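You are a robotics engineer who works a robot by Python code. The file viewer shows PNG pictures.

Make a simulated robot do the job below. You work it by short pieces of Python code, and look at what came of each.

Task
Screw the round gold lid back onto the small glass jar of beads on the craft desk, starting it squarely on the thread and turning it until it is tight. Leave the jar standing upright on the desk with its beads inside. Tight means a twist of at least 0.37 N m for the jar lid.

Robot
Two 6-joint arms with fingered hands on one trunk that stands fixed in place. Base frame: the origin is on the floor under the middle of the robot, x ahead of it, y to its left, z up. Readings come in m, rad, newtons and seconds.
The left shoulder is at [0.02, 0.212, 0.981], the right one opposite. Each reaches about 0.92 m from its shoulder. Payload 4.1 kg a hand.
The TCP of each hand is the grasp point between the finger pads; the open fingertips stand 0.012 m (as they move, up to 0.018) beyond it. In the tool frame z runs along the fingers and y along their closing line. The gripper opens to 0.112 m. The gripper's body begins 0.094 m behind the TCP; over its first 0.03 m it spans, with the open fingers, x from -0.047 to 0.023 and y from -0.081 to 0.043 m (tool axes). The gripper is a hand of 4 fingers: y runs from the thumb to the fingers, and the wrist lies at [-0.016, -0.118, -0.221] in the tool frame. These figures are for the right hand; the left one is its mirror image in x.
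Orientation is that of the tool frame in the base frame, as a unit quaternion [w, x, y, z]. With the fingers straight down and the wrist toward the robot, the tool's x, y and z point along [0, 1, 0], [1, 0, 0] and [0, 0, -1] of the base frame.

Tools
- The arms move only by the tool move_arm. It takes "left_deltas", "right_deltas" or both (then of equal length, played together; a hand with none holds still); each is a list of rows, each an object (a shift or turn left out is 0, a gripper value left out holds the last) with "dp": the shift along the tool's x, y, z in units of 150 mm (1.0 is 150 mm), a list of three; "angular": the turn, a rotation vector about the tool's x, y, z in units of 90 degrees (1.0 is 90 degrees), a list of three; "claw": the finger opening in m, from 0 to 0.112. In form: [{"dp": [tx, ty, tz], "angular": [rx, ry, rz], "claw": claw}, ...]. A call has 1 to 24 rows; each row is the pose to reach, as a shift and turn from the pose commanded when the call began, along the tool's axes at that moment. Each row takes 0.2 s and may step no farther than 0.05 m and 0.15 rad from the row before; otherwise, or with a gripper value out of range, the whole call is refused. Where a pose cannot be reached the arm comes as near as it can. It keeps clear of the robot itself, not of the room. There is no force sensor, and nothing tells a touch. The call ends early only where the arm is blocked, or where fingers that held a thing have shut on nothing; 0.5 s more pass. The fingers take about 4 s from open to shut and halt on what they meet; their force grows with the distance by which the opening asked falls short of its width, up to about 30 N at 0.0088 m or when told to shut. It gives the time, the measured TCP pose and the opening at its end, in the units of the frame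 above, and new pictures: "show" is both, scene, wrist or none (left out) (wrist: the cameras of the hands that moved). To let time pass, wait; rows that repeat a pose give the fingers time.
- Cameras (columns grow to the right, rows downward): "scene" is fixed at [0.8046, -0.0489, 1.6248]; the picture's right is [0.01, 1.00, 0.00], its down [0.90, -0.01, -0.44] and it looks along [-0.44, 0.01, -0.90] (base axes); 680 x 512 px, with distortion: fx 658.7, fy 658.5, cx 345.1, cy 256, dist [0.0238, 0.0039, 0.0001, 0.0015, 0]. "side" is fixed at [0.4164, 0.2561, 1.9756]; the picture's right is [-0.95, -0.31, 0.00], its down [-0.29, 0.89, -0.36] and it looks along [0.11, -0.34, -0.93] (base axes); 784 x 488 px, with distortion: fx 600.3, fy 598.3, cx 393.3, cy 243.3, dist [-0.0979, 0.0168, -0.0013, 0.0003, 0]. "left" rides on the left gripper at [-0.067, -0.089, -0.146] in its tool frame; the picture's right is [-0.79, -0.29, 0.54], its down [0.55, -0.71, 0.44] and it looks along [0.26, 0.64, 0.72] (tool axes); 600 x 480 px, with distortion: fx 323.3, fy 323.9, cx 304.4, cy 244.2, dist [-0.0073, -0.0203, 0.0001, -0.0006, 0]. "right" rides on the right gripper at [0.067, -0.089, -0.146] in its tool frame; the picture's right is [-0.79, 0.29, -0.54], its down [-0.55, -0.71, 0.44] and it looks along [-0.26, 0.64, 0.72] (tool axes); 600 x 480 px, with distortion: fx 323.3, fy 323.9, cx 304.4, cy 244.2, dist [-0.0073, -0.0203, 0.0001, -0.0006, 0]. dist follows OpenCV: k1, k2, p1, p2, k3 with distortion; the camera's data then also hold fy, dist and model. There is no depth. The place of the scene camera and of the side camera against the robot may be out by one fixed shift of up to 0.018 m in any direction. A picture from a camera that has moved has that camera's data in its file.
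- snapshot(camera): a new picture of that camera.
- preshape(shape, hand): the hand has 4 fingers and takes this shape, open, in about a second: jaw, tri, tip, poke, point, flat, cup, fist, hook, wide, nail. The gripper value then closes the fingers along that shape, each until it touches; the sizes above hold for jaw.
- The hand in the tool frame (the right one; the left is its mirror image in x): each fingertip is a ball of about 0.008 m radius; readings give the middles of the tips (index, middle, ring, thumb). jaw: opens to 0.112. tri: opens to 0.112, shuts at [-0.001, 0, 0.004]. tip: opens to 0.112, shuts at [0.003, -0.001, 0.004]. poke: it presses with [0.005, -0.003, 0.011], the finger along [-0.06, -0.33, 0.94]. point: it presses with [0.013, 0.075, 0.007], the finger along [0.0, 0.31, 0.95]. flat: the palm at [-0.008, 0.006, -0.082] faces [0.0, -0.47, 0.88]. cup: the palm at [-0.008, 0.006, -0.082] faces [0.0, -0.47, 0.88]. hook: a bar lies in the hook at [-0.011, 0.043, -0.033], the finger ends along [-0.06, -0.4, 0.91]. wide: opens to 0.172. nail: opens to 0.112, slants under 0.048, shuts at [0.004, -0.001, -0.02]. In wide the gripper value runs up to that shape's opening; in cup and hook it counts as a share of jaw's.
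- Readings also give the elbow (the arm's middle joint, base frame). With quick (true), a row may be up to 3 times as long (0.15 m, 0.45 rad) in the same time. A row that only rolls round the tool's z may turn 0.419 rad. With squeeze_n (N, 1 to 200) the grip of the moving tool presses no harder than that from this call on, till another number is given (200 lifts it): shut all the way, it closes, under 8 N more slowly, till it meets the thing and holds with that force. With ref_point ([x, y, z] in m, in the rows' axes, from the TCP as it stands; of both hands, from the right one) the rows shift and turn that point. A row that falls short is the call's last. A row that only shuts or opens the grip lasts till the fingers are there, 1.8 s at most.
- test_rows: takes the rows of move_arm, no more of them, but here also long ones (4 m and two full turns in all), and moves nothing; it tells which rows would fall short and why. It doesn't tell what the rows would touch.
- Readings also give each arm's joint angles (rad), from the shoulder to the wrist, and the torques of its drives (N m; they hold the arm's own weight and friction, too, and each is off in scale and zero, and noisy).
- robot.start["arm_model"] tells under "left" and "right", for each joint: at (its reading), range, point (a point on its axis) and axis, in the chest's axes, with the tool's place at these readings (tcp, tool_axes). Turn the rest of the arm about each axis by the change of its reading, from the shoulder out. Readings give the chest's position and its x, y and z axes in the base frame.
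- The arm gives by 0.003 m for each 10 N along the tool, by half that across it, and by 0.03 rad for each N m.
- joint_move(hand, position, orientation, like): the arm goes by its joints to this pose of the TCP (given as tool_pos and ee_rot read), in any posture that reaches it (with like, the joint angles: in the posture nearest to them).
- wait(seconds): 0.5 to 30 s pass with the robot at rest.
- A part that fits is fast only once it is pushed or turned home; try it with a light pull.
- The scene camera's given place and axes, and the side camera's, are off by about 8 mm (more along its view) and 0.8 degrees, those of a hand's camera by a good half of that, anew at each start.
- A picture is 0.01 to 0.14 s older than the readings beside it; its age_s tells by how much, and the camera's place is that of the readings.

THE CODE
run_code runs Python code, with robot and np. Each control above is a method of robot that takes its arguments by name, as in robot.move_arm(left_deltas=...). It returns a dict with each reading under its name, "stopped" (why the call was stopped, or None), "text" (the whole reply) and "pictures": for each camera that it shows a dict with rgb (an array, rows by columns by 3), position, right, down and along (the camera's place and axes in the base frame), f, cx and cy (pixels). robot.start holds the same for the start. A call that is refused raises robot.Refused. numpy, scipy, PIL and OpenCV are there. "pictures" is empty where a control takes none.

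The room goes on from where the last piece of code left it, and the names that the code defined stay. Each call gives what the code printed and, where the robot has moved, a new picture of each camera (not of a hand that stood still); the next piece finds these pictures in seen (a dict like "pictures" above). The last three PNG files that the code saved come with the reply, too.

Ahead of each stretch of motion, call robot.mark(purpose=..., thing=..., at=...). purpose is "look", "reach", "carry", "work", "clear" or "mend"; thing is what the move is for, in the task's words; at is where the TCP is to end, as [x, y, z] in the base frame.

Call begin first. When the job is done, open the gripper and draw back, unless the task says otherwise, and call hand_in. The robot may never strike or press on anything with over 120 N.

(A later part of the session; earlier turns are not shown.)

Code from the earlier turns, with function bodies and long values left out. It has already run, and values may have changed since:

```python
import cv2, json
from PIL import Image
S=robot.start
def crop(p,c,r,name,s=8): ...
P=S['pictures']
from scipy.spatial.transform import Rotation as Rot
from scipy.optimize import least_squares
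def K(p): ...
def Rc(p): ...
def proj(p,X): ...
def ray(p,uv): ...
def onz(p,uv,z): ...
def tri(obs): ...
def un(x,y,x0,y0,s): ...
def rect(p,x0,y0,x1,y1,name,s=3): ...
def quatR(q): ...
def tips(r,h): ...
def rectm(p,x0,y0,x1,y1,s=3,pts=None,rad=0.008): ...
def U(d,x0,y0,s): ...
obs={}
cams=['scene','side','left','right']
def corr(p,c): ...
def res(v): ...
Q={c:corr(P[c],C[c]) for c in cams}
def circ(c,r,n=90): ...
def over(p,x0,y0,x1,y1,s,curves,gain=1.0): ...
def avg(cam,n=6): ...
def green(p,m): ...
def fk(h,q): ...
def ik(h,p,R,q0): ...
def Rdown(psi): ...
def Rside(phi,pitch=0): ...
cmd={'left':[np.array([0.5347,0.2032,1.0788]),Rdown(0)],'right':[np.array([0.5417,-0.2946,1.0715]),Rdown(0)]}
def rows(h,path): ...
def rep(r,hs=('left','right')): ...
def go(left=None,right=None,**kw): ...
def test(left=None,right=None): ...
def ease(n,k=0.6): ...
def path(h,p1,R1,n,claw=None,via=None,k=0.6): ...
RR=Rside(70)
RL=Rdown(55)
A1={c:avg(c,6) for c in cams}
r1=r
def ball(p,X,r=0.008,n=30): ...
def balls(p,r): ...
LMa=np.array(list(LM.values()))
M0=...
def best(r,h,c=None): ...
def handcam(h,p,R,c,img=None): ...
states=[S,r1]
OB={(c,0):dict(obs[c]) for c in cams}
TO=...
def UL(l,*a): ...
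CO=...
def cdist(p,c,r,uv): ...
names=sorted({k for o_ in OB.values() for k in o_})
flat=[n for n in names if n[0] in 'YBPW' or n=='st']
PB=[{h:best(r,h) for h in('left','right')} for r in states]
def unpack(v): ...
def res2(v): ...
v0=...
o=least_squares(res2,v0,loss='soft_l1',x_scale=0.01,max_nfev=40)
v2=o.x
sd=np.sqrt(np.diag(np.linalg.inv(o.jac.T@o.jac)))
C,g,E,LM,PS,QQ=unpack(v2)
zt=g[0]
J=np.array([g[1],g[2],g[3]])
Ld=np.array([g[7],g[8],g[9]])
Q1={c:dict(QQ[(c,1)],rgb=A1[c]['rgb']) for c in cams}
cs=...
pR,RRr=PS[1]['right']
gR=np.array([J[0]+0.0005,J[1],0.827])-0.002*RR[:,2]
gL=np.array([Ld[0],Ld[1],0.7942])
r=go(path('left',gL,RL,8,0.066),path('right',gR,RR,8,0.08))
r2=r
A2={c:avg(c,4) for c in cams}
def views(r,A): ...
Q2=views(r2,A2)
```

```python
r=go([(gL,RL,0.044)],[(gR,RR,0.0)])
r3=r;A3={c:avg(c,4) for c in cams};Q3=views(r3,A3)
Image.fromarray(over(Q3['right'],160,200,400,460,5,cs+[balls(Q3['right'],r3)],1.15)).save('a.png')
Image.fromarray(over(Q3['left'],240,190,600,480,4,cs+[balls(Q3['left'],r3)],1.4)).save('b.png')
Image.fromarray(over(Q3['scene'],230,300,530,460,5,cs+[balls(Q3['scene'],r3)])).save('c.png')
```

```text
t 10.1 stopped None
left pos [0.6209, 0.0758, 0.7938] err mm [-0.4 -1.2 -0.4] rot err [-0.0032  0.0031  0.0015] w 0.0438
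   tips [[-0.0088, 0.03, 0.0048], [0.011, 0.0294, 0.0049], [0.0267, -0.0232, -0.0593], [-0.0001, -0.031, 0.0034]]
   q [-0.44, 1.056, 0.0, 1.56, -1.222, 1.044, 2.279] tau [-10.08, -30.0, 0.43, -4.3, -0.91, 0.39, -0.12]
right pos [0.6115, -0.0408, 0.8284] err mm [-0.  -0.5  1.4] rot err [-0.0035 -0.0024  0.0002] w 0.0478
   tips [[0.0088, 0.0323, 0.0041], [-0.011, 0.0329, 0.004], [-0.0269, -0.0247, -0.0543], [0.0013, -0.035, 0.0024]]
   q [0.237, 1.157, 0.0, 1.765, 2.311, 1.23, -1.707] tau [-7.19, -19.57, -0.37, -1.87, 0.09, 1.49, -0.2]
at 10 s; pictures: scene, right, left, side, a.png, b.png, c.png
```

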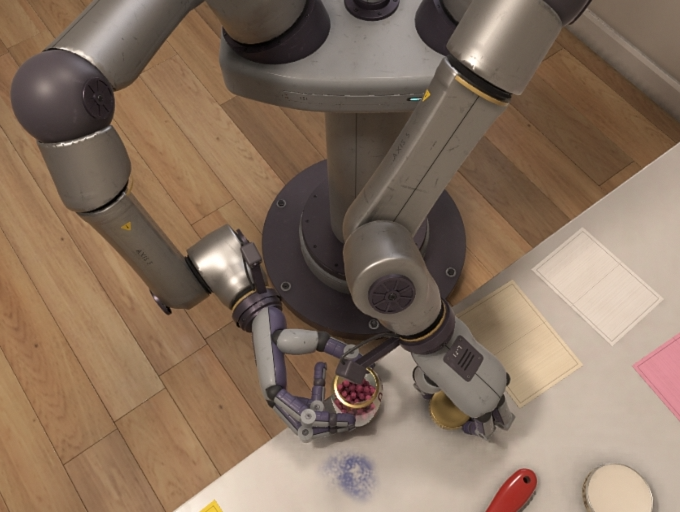

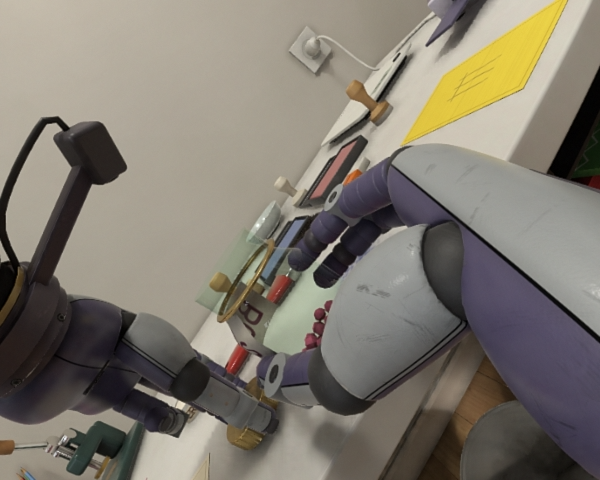

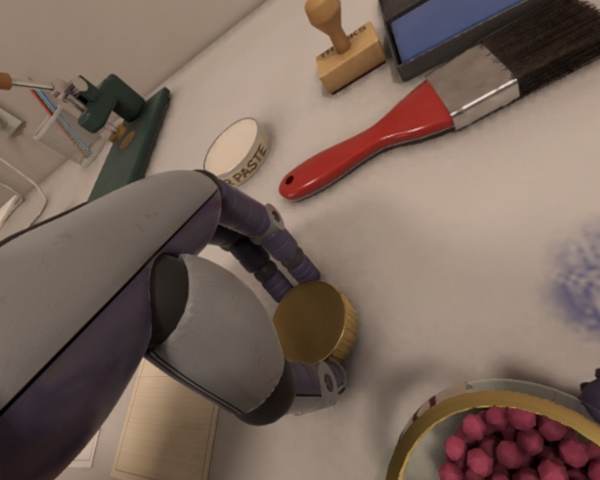

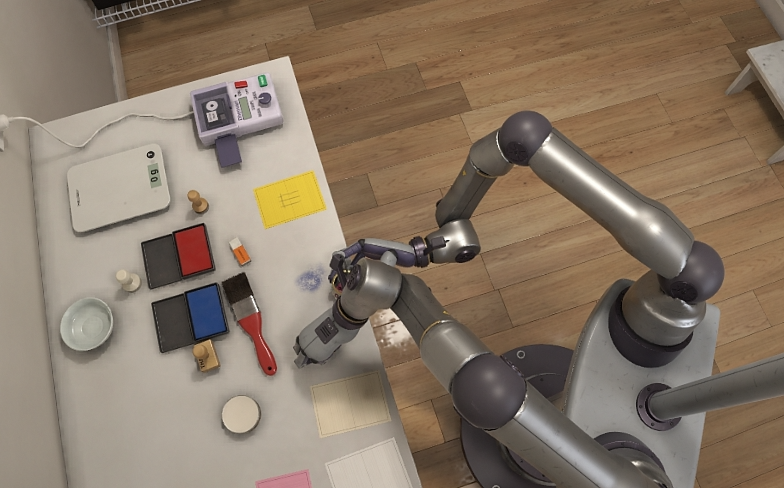

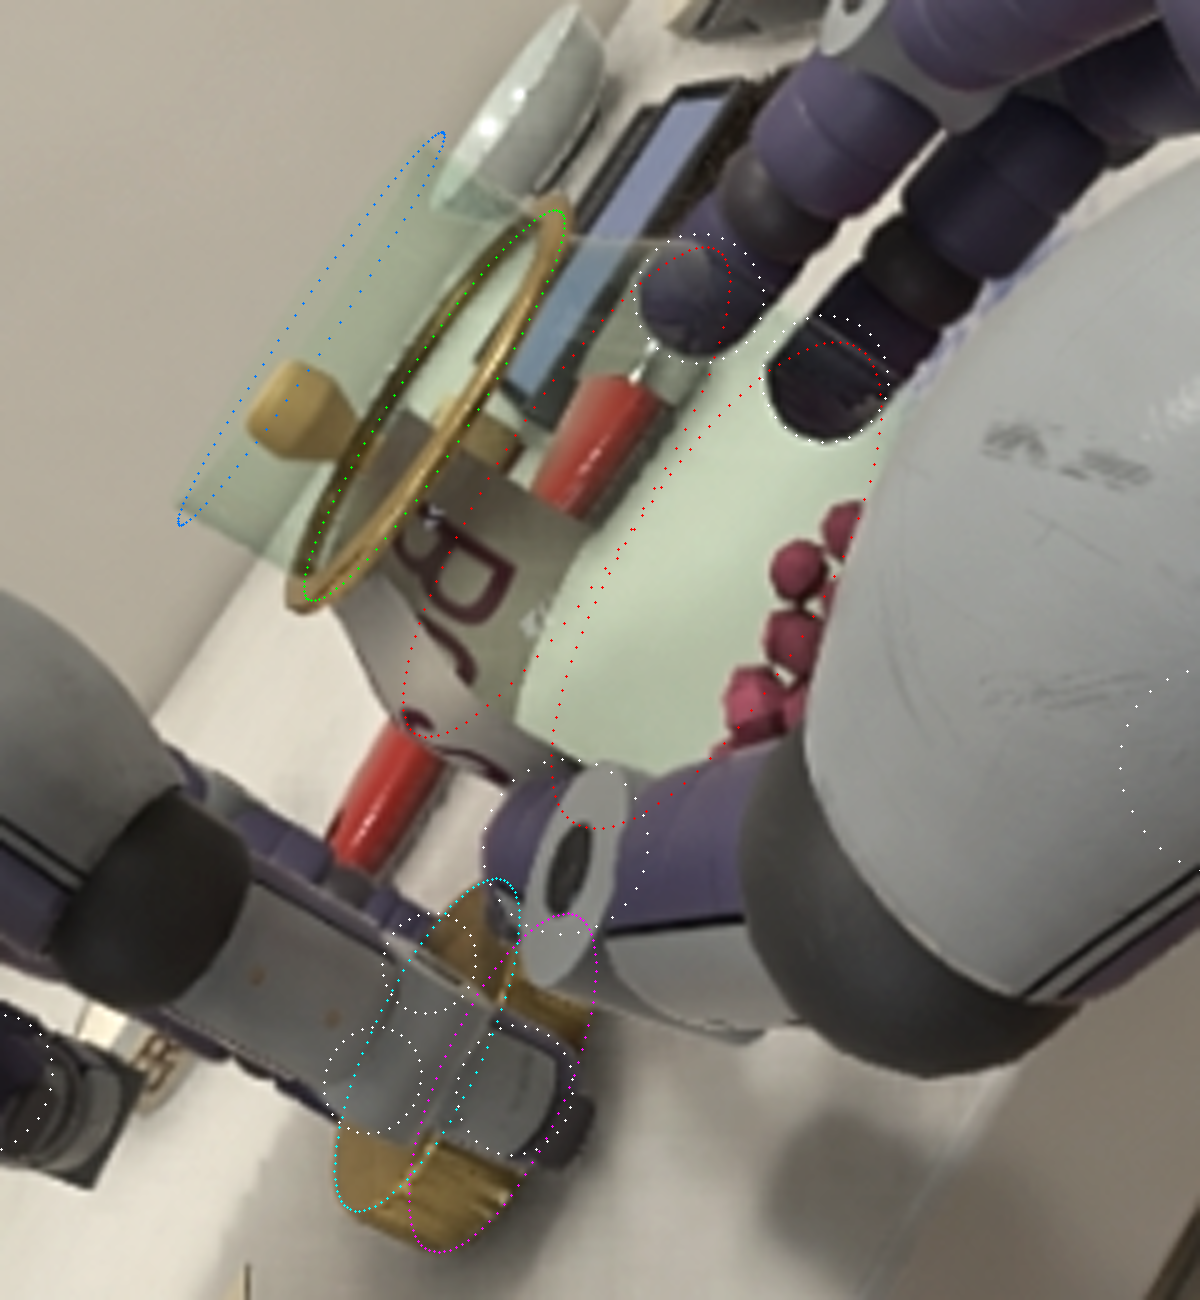

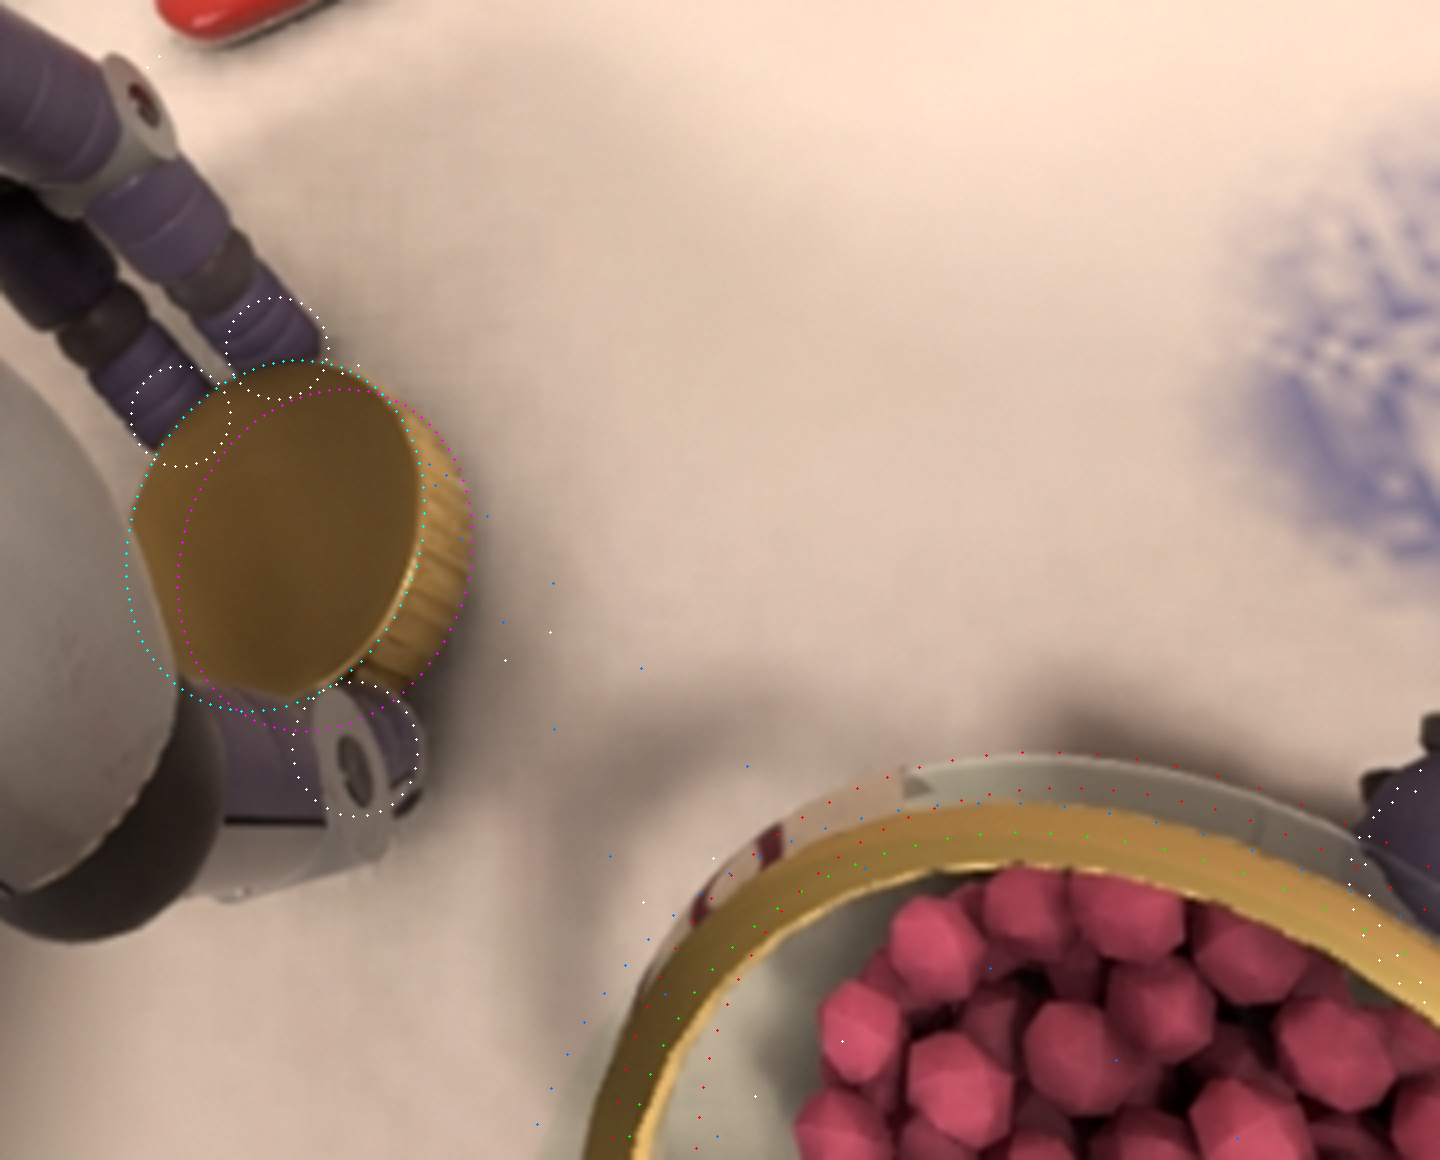

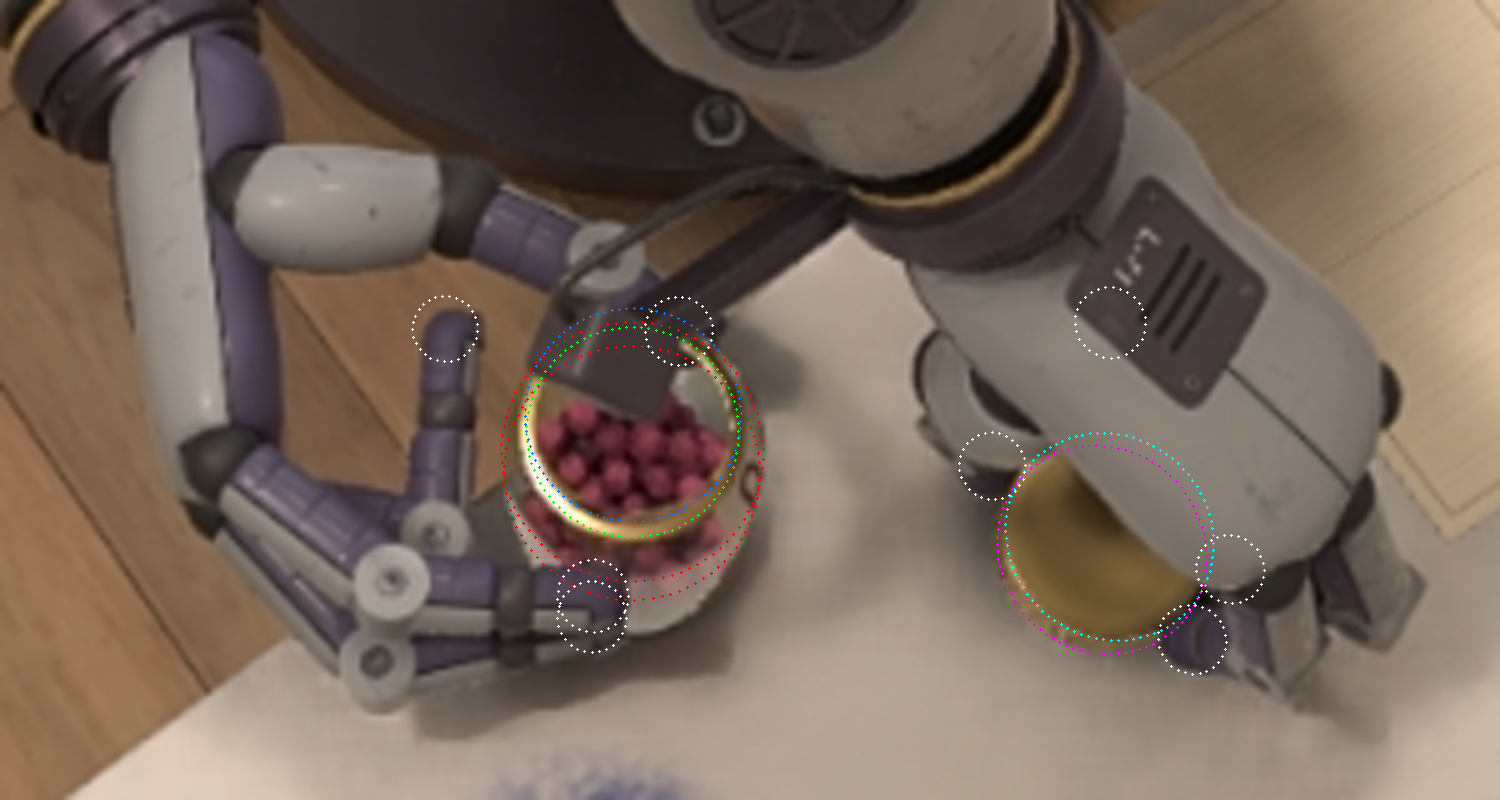

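```python
hov=np.array([J[0]-0.0008,J[1],0.898])
pl=path('left',hov,RL,14,0.0,via=[gL+[0,0,0.09],gL+[0,0,0.16],hov+[0,0,0.035]])
for p,_,_ in pl:print(round(float(np.linalg.norm(p[:2]-J[:2])),3),round(p[2]-0.014,3),end=' | ')
print()
r=go([(gL,RL,0.0)],squeeze_n=18)
if r['left_gripper_width']>0.036:
    robot.mark(purpose='carry',thing='gold lid',at=[float(J[0]),float(J[1]),0.882])
    r=go(pl)
r4=r;A4={c:avg(c,6) for c in cams};Q4=views(r4,A4)
pL,RLm=best(r4,'left');p3,R3=best(r3,'left');Lt=R3.T@(Ld-p3);print(Lt)
Lc=pL+RLm@Lt
cs4=[circ(J,g[4]),circ([J[0],J[1],g[5]],0.023),circ(Lc-[0,0,0.0005],0.025),circ(Lc-[0,0,0.0145],0.0255)]
Image.fromarray(over(Q4['right'],150,190,310,350,8,cs4,1.15)).save('a.png')
Image.fromarray(over(Q4['left'],255,250,435,430,7,cs4,1.5)).save('b.png')
Image.fromarray(over(Q4['scene'],300,330,420,450,8,cs4,1.2)).save('c.png')
```

```text
0.116 0.793 | 0.115 0.812 | 0.114 0.833 | 0.111 0.854 | 0.104 0.875 | 0.094 0.892 | 0.08 0.904 | 0.062 0.91 | 0.044 0.912 | 0.027 0.909 | 0.014 0.903 | 0.005 0.896 | 0.001 0.889 | 0.001 0.884 | 
t 10.9 stopped None
left pos [0.6209, 0.0758, 0.7937] err mm [-0.4 -1.2 -0.5] rot err [-0.0032  0.0031  0.0015] w 0.0421
   tips [[-0.0088, 0.0297, 0.0041], [0.0109, 0.0281, 0.0043], [0.0274, -0.0242, -0.0615], [0.0002, -0.0299, 0.0031]]
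   q [-0.44, 1.056, 0.0, 1.56, -1.222, 1.044, 2.279] tau [-10.03, -29.45, 0.37, -4.61, -0.91, 0.42, -0.12]
right pos [0.6115, -0.0408, 0.8284] err mm [-0.  -0.5  1.4] rot err [-0.0035 -0.0024  0.0002] w 0.0472
   tips [[0.0088, 0.0323, 0.0041], [-0.011, 0.0329, 0.004], [-0.027, -0.0248, -0.0623], [0.0013, -0.035, 0.0024]]
   q [0.237, 1.157, 0.0, 1.765, 2.311, 1.229, -1.709] tau [-7.41, -19.23, -0.43, -1.88, 0.13, 1.5, -0.15]
t 14.1 stopped None
left pos [0.6118, -0.0383, 0.8969] err mm [ 0.9  0.1 -1.1] rot err [-0.0032  0.0031  0.0015] w 0.0421
   tips [[-0.0088, 0.0297, 0.0041], [0.0109, 0.0281, 0.0043], [0.028, -0.0244, -0.0623], [0.0002, -0.0299, 0.0031]]
   q [-0.679, 1.141, 0.0, 1.105, -0.939, 1.356, 2.011] tau [-9.34, -31.82, 0.53, -5.33, -1.37, 0.25, -0.15]
right pos [0.6115, -0.0408, 0.8284] err mm [-0.  -0.5  1.4] rot err [-0.0035 -0.0024  0.0002] w 0.0472
   tips [[0.0088, 0.0323, 0.0041], [-0.011, 0.0329, 0.004], [-0.027, -0.0248, -0.0623], [0.0002, -0.0351, 0.0029]]
   q [0.237, 1.157, 0.0, 1.765, 2.311, 1.229, -1.709] tau [-7.47, -19.42, -0.22, -1.82, 0.15, 1.46, -0.12]
[ 0.0004  0.0009 -0.0003]
at 14 s; pictures: scene, left, side, a.png, b.png, c.png
```

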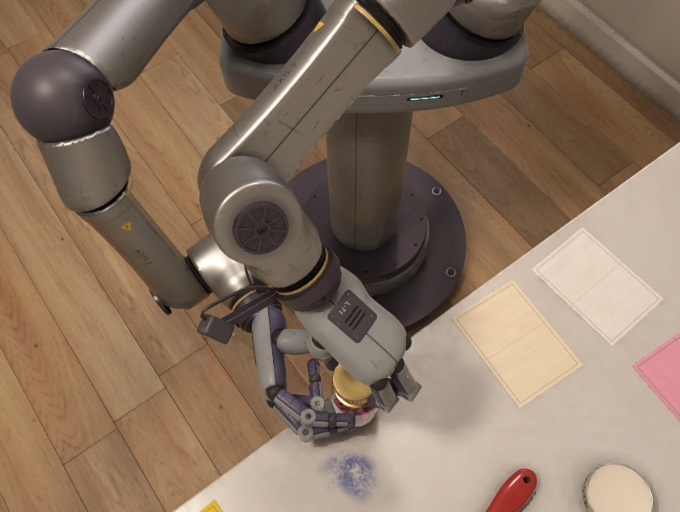

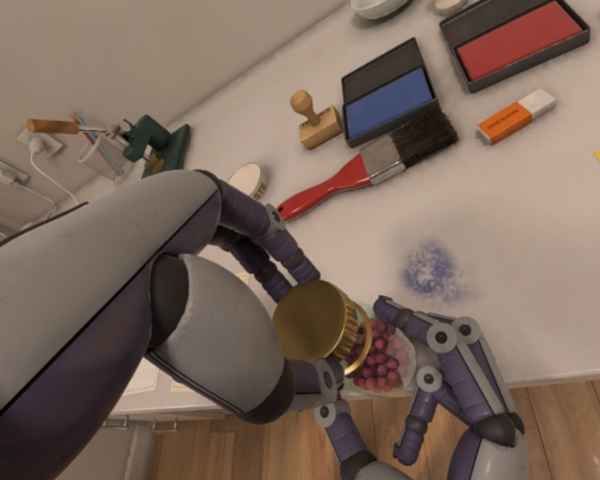

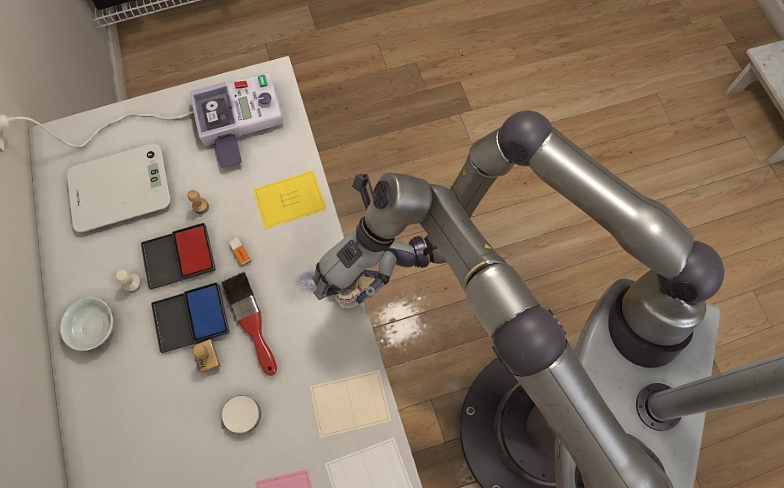

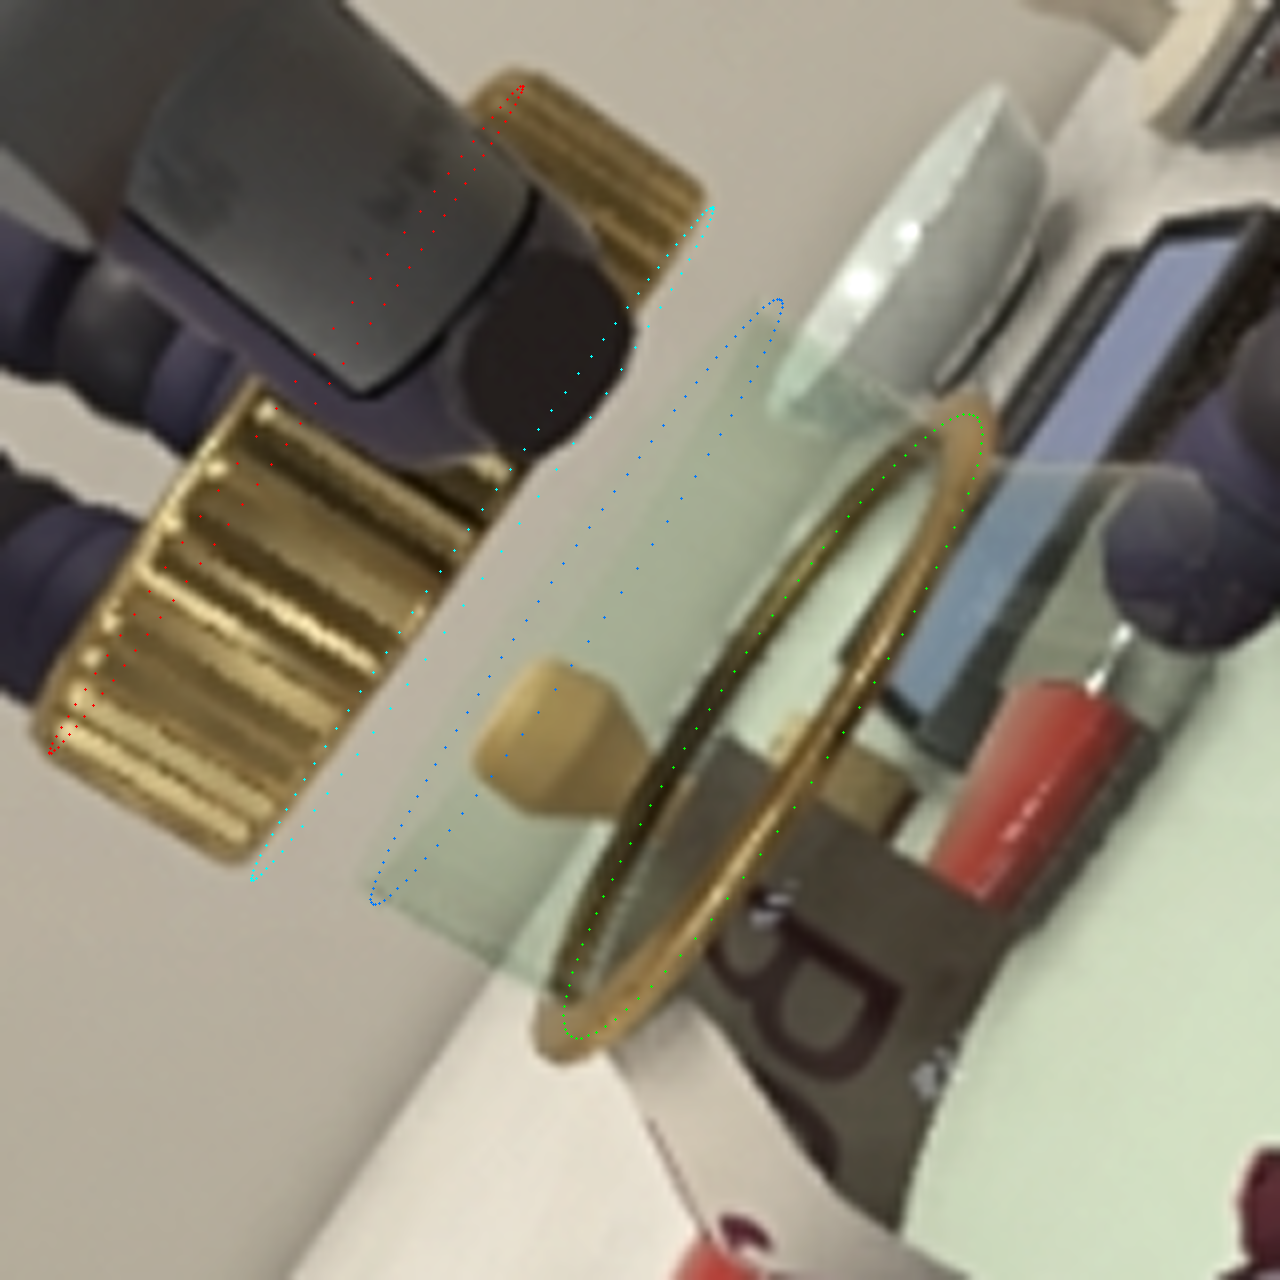

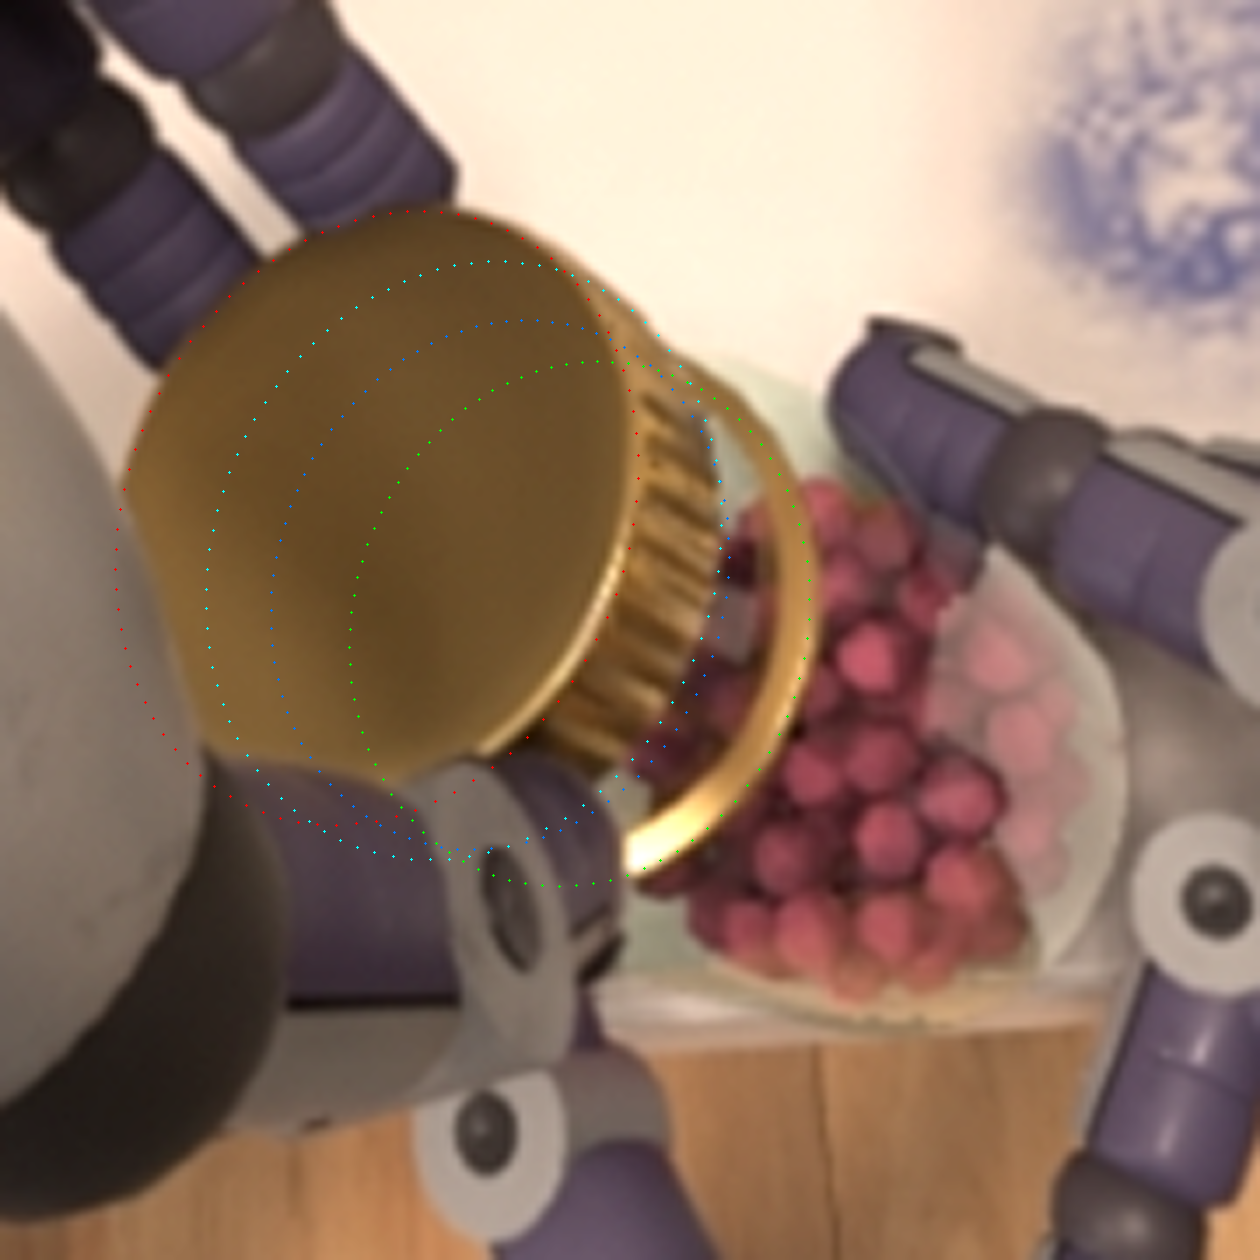

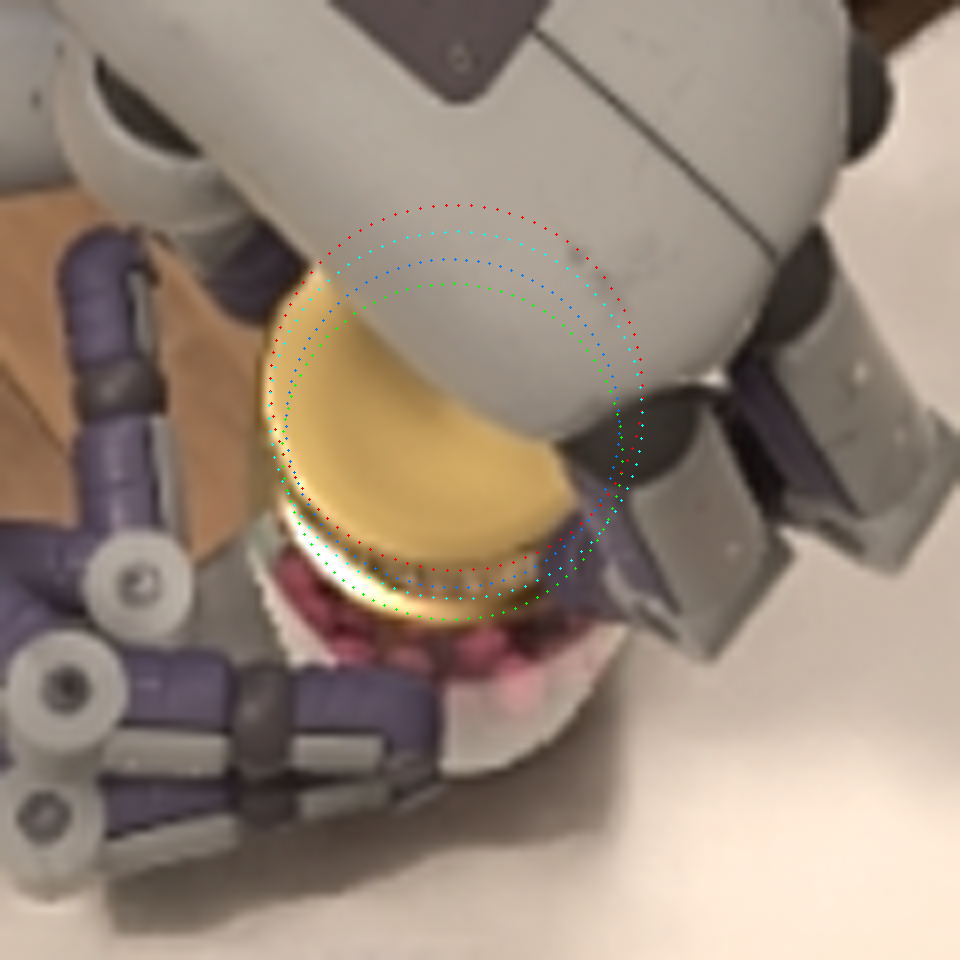

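```python
def tc(x,dz,r,n=241):
    R=Rot.from_rotvec([x[3],x[4],0]).as_matrix();return x[:3]+circ([0,0,dz],r,n)@R.T
def pdist(p,cv,uv):
    u=proj(p,cv);a=u[:-1];d=u[1:]-a
    t=np.clip(((uv[:,None]-a)*d).sum(2)/(d*d).sum(1),0,1);e=uv[:,None]-(a+t[...,None]*d);D=np.linalg.norm(e,axis=2);i=D.argmin(1);k=np.arange(len(uv))
    return D[k,i]*np.sign(d[i,0]*e[k,i,1]-d[i,1]*e[k,i,0])
def sidedist(p,x,r,uv):
    ax=Rot.from_rotvec([x[3],x[4],0]).apply([0,0,1]);d=ray(p,uv);n=np.cross(d,ax);n/=np.linalg.norm(n,axis=1)[:,None]
    return (np.abs(n@(x[:3]-p['position']))-r)*p['f']/np.linalg.norm(x[:3]-p['position'])
a_=(150,190,8);b_=(255,250,7)
def fr(x):
    return np.r_[pdist(Q4['right'],tc(x,0,0.0239),UL([(970,415),(880,462),(790,572),(700,715),(620,855),(572,965),(560,1040),(640,992),(720,895),(800,775),(880,635),(945,510)],*a_)),
      pdist(Q4['left'],tc(x,0,0.0239),UL([(700,378),(765,455),(797,570),(785,700),(730,795),(650,853)],*b_)),
      sidedist(Q4['right'],x,x[5],UL([(400,915),(490,964),(810,345),(900,402)],*a_)),x[3:5]/0.05]
xr=least_squares(fr,np.r_[J,0,0,0.023],x_scale=0.01);print('ring',xr.x,xr.fun.round(1))
def fl(x):
    return np.r_[sidedist(Q4['right'],x,x[5],UL([(560,85),(680,168),(70,775),(200,853)],*a_)),
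      pdist(Q4['right'],tc(x,-0.0145,0.0255),UL([(670,257),(470,552),(380,682),(280,822)],*a_)),
      pdist(Q4['left'],tc(x,-0.0005,0.025),UL([(140,425),(200,326),(290,243),(420,206),(500,222)],*b_)),
      pdist(Q4['left'],tc(x,-0.0145,0.0255),UL([(716,470),(716,560),(690,660),(640,738)],*b_)),
      pdist(Q4['right'],tc(x,0,0.0245),UL([(490,84),(220,420),(150,517),(60,668)],*a_)),x[3:5]/0.05]
xl=least_squares(fl,np.r_[Lc+[0,0,0.0005],0,0,0.0255],x_scale=0.01);print('lid',xl.x,xl.fun.round(1));print(Lc,J,pL,cmd['left'][0])
print('lid in tool',RLm.T@(xl.x[:3]-pL))
cs4=[tc(xr.x,0,0.0239,90),tc(xr.x,0.0149,xr.x[5],90),tc(xl.x,-0.0005,0.025,90),tc(xl.x,-0.0145,0.0255,90)]
Image.fromarray(over(Q4['right'],150,190,310,350,8,cs4,1.15)).save('a.png')
```

```text
ring [ 0.612  -0.0378  0.8621 -0.0162 -0.0078  0.0222] [ 0.8  0.2  0.3 -0.3 -0.1 -0.1  0.7  0.2  0.1 -0.2 -0.5  0.1  0.9 -0.1 -0.5  0.4  0.5 -0.2  0.2  0.  -0.2 -0.  -0.3 -0.2]
lid [ 0.6127 -0.0381  0.8988 -0.0098  0.0185  0.026 ] [ 0.2  0.1 -0.2 -0.1  0.2  0.2  0.3  0.4 -0.  -0.3  0.2 -0.  -0.1 -0.2 -0.2  0.1 -0.4  0.2 -0.4 -0.7 -0.  -0.2  0.4]
[ 0.6123 -0.038   0.8979] [ 0.6117 -0.0384  0.8616] [ 0.6121 -0.0389  0.8976] [ 0.6109 -0.0384  0.898 ]
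lid in tool [-0.      0.001  -0.0012]
at 14 s; pictures: a.png
```

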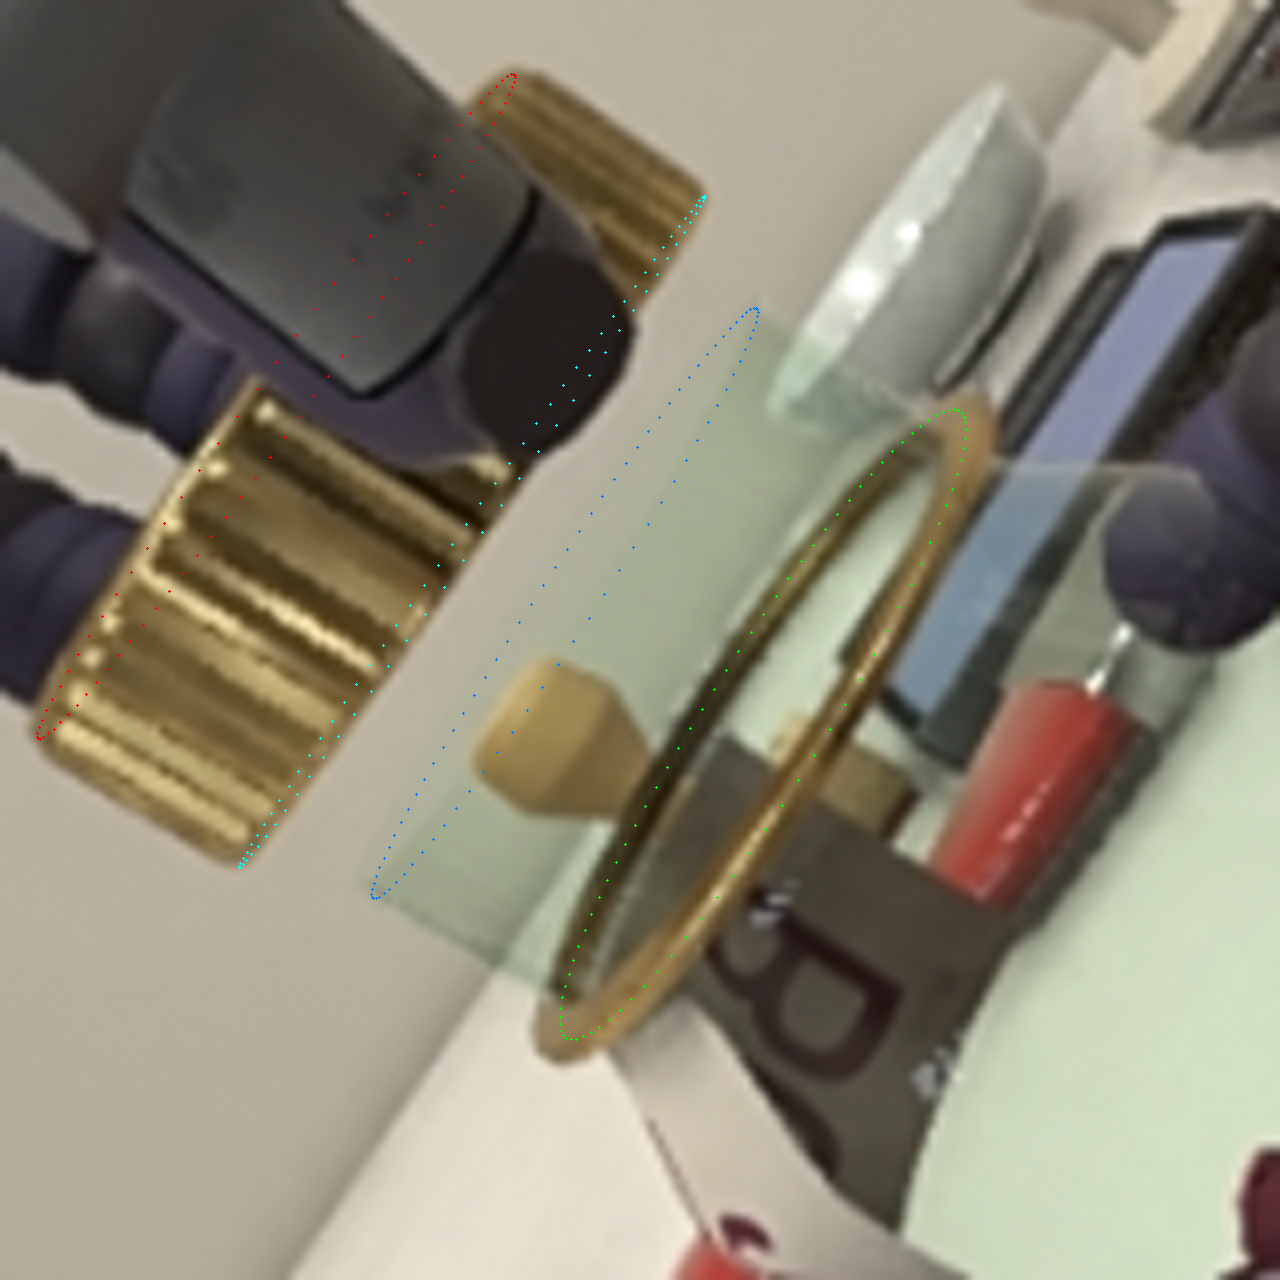

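```python
seat=hov+[-0.0005,0.0006,0];seat[2]=0.882
robot.mark(purpose='carry',thing='gold lid',at=[float(x) for x in seat])
r=go(path('left',seat,RL,6))
def look(r,ztop=None,n=4):
    A={c:avg(c,n) for c in('left','right','scene')};Qv=views(r,A);pL,RLm=best(r,'left')
    x=xl.x.copy();x[:3]=pL+RLm@np.array([0,0.001,-0.0012]);x[3:5]=0
    if ztop is not None:x[:3]=[0.6119,-0.0376,ztop];x[3:5]=xr.x[3:5]
    cs=[tc(xr.x,0,0.0239,90),tc(xr.x,0.0149,xr.x[5],90),tc(x,-0.0005,0.0255,90),tc(x,-0.0145,0.026,90)]
    Image.fromarray(over(Qv['right'],160,195,320,355,7,cs,1.15)).save('a.png')
    Image.fromarray(over(Qv['left'],255,250,435,430,6,cs,1.5)).save('b.png')
    print('best',pL,'cmd',cmd['left'][0],'lid model',x[:3]);return Qv
r5=r;Q5=look(r5)
def taus(n=12):
    rs=[robot.snapshot(camera='side') for _ in range(n)]
    return rs
rs=taus(2);print(rs[0].keys(),rs[0]['text'][:300])
```

```text
t 15.5 stopped None
left pos [0.6105, -0.0388, 0.882] err mm [ 0.1 -1.   0. ] rot err [-0.0013  0.0025  0.0015] w 0.0417
   tips [[-0.0088, 0.0297, 0.0041], [0.0109, 0.0281, 0.0043], [0.028, -0.0244, -0.0623], [0.0002, -0.0299, 0.0031]]
   q [-0.672, 1.145, 0.0, 1.148, -0.951, 1.325, 2.049] tau [-10.89, -31.03, 0.51, -4.73, -1.0, 0.23, -0.1]
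right pos [0.6113, -0.0408, 0.8285] err mm [-0.2 -0.5  1.5] rot err [-0.0035 -0.0024  0.0002] w 0.0472
   tips [[0.0088, 0.0323, 0.0041], [-0.0106, 0.0325, 0.0038], [-0.0278, -0.0256, -0.063], [0.0001, -0.036, 0.003]]
   q [0.237, 1.157, 0.0, 1.766, 2.311, 1.229, -1.707] tau [-7.45, -19.25, -0.27, -2.14, 0.26, 1.34, -0.16]
best [ 0.6106 -0.0385  0.8826] cmd [ 0.6104 -0.0378  0.882 ] lid model [ 0.6112 -0.0376  0.8838]
dict_keys(['stopped', 'text', 'taken', 'pictures']) taken
at 16 s; pictures: scene, left, side, a.png, b.png
```

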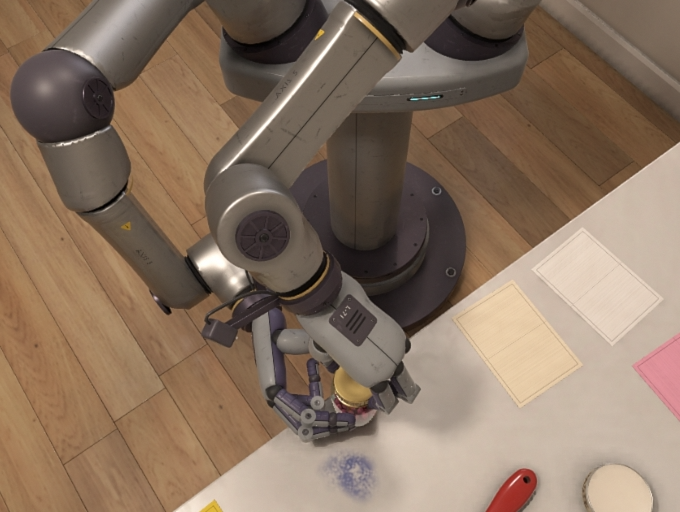

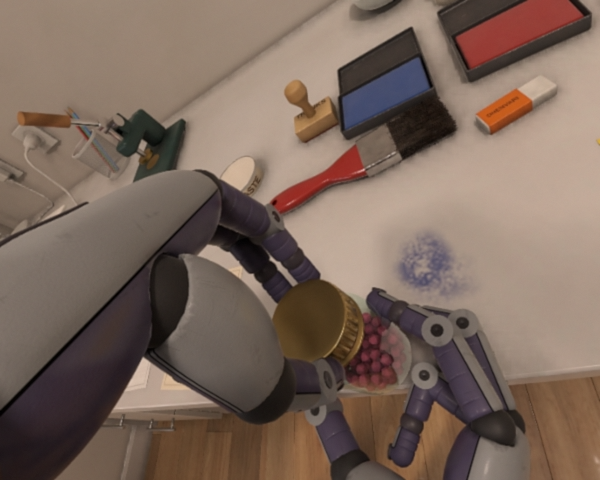

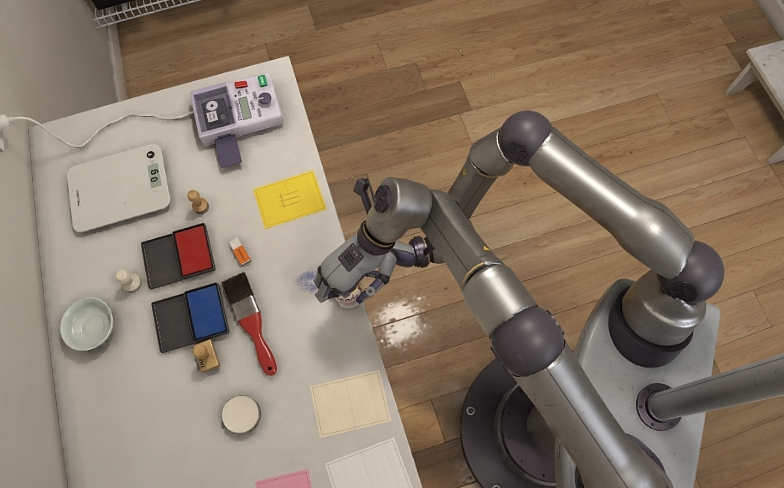

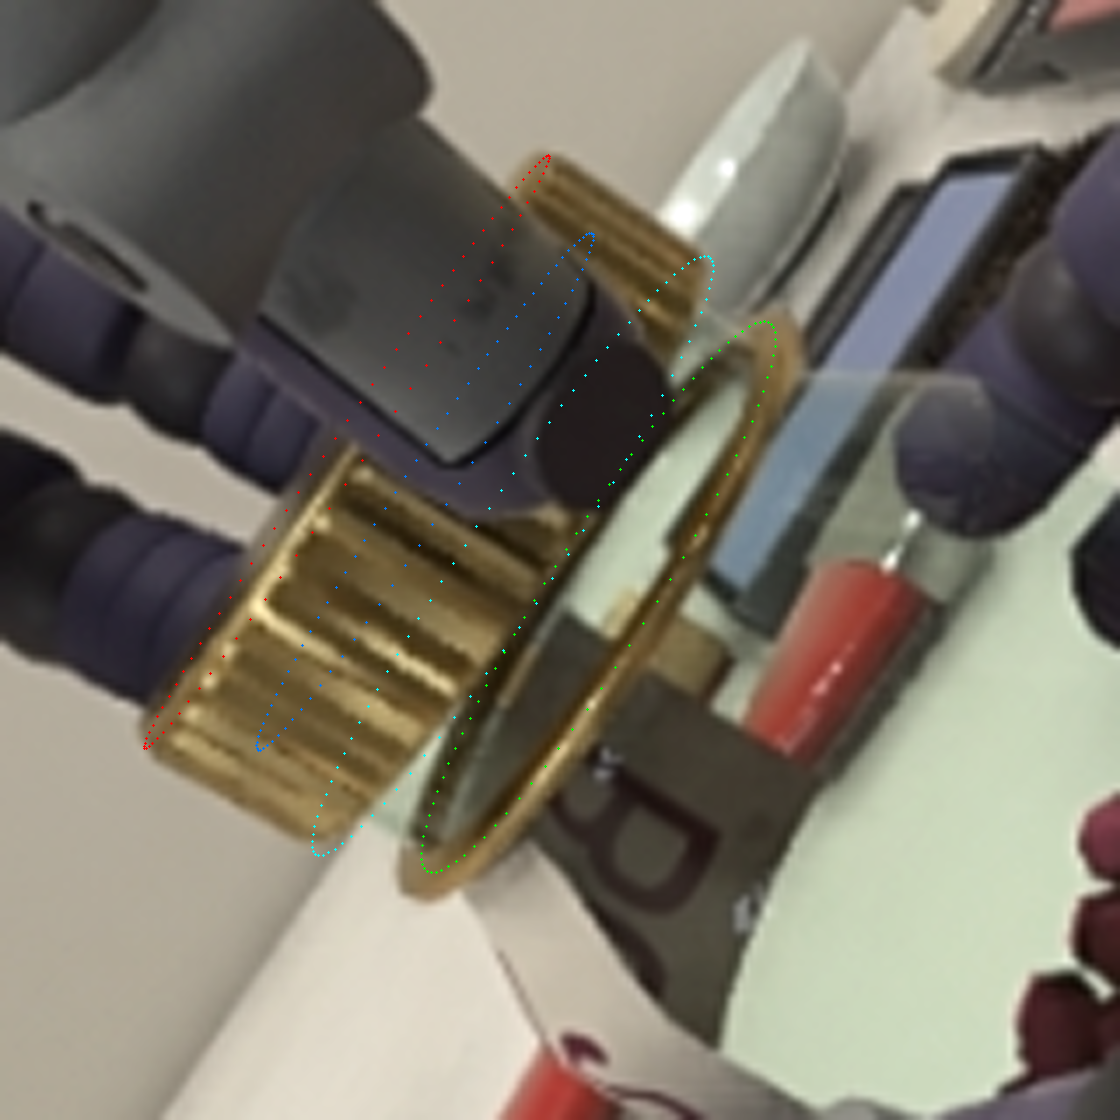

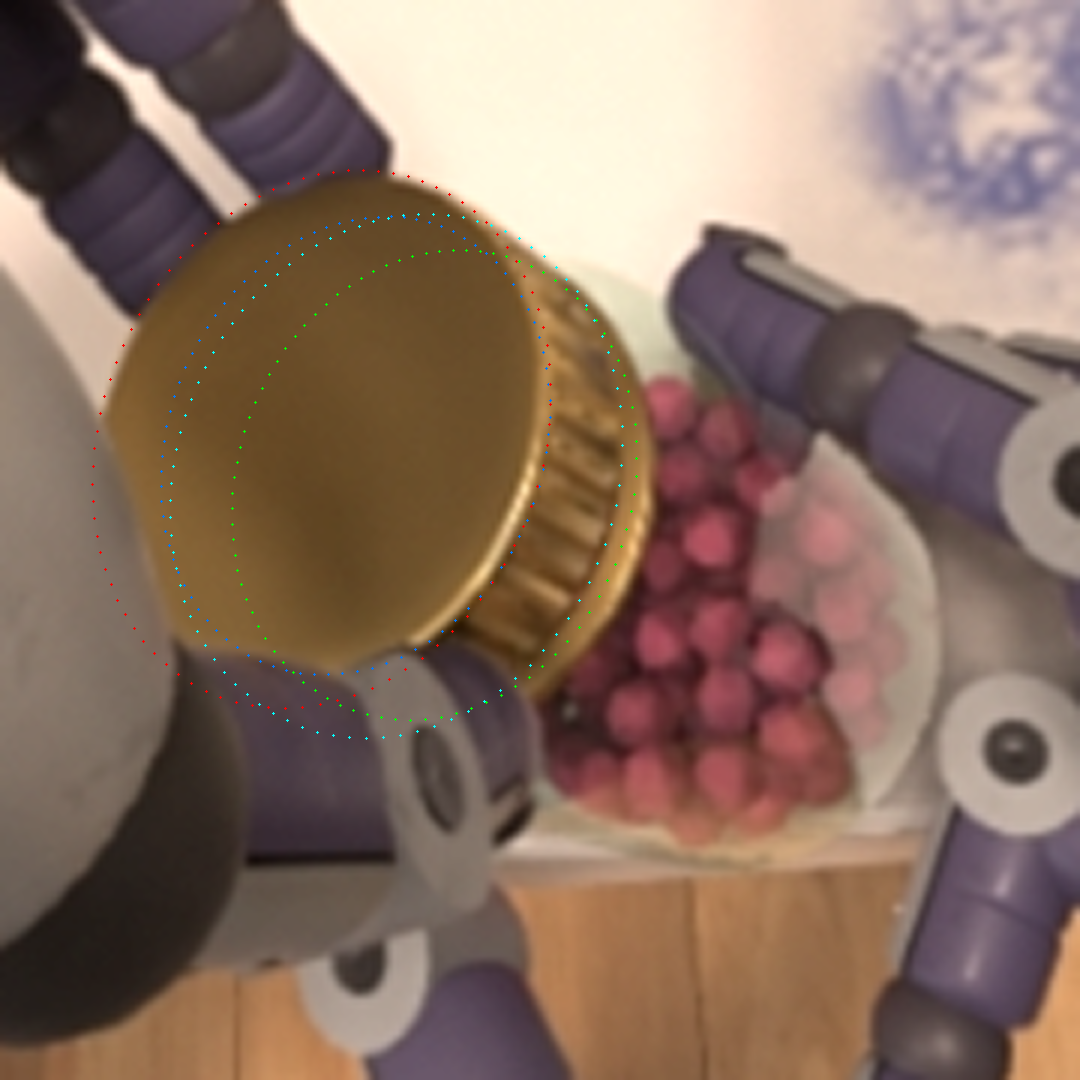

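```python
seat=seat+[0.0003,0.0001,-0.0025]
robot.mark(purpose='work',thing='gold lid',at=[float(x) for x in seat])
r=go(path('left',seat,RL,2));r6=r;Q6=look(r6)
def shift(pa,pb,box):
    x0,y0,x1,y1=box;f=lambda p:cv2.cvtColor(p['rgb'],cv2.COLOR_RGB2GRAY).astype(np.float32)
    W=np.array([[1,0,x0],[0,1,y0]],np.float32)
    cc,W=cv2.findTransformECC(f(pa)[y0:y1,x0:x1],f(pb),W,cv2.MOTION_TRANSLATION,(3,100,1e-5),None,1);return (W[:,2]-[x0,y0]).round(2),round(cc,3)
for nm,b in(('lid',(177,290,208,318)),('thumb',(195,215,240,260)),('ring',(215,310,232,328)),('bg',(340,75,395,125))):print(nm,shift(Q5['right'],Q6['right'],b))
```

```text
t 16.2 stopped None
left pos [0.6106, -0.0386, 0.8815] err mm [-0.1 -0.9  2. ] rot err [-0.0012 -0.0038  0.0015] w 0.0423
   tips [[-0.0088, 0.0292, 0.004], [0.0109, 0.0281, 0.0043], [0.028, -0.0244, -0.0623], [0.0002, -0.0299, 0.0031]]
   q [-0.672, 1.143, 0.0, 1.154, -0.956, 1.321, 2.053] tau [-7.78, -26.49, 0.62, -4.01, -0.39, -0.01, -0.15]
right pos [0.6113, -0.0408, 0.8285] err mm [-0.2 -0.5  1.5] rot err [-0.0035 -0.0024  0.0002] w 0.047
   tips [[0.0088, 0.0323, 0.0041], [-0.0106, 0.0325, 0.0038], [-0.0278, -0.0256, -0.063], [0.0001, -0.036, 0.003]]
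   q [0.237, 1.157, 0.0, 1.765, 2.311, 1.229, -1.707] tau [-7.26, -19.31, -0.41, -2.12, 0.14, 1.44, -0.14]
best [ 0.6109 -0.0383  0.8825] cmd [ 0.6107 -0.0377  0.8795] lid model [ 0.6114 -0.0375  0.8837]
lid (array([0.41, 0.45]), 0.984)
thumb (array([1.07, 1.39]), 0.972)
ring (array([-0.05,  0.16]), 0.997)
bg (array([-0.05, -0.18]), 0.998)
at 16 s; pictures: scene, side, a.png, b.png
```

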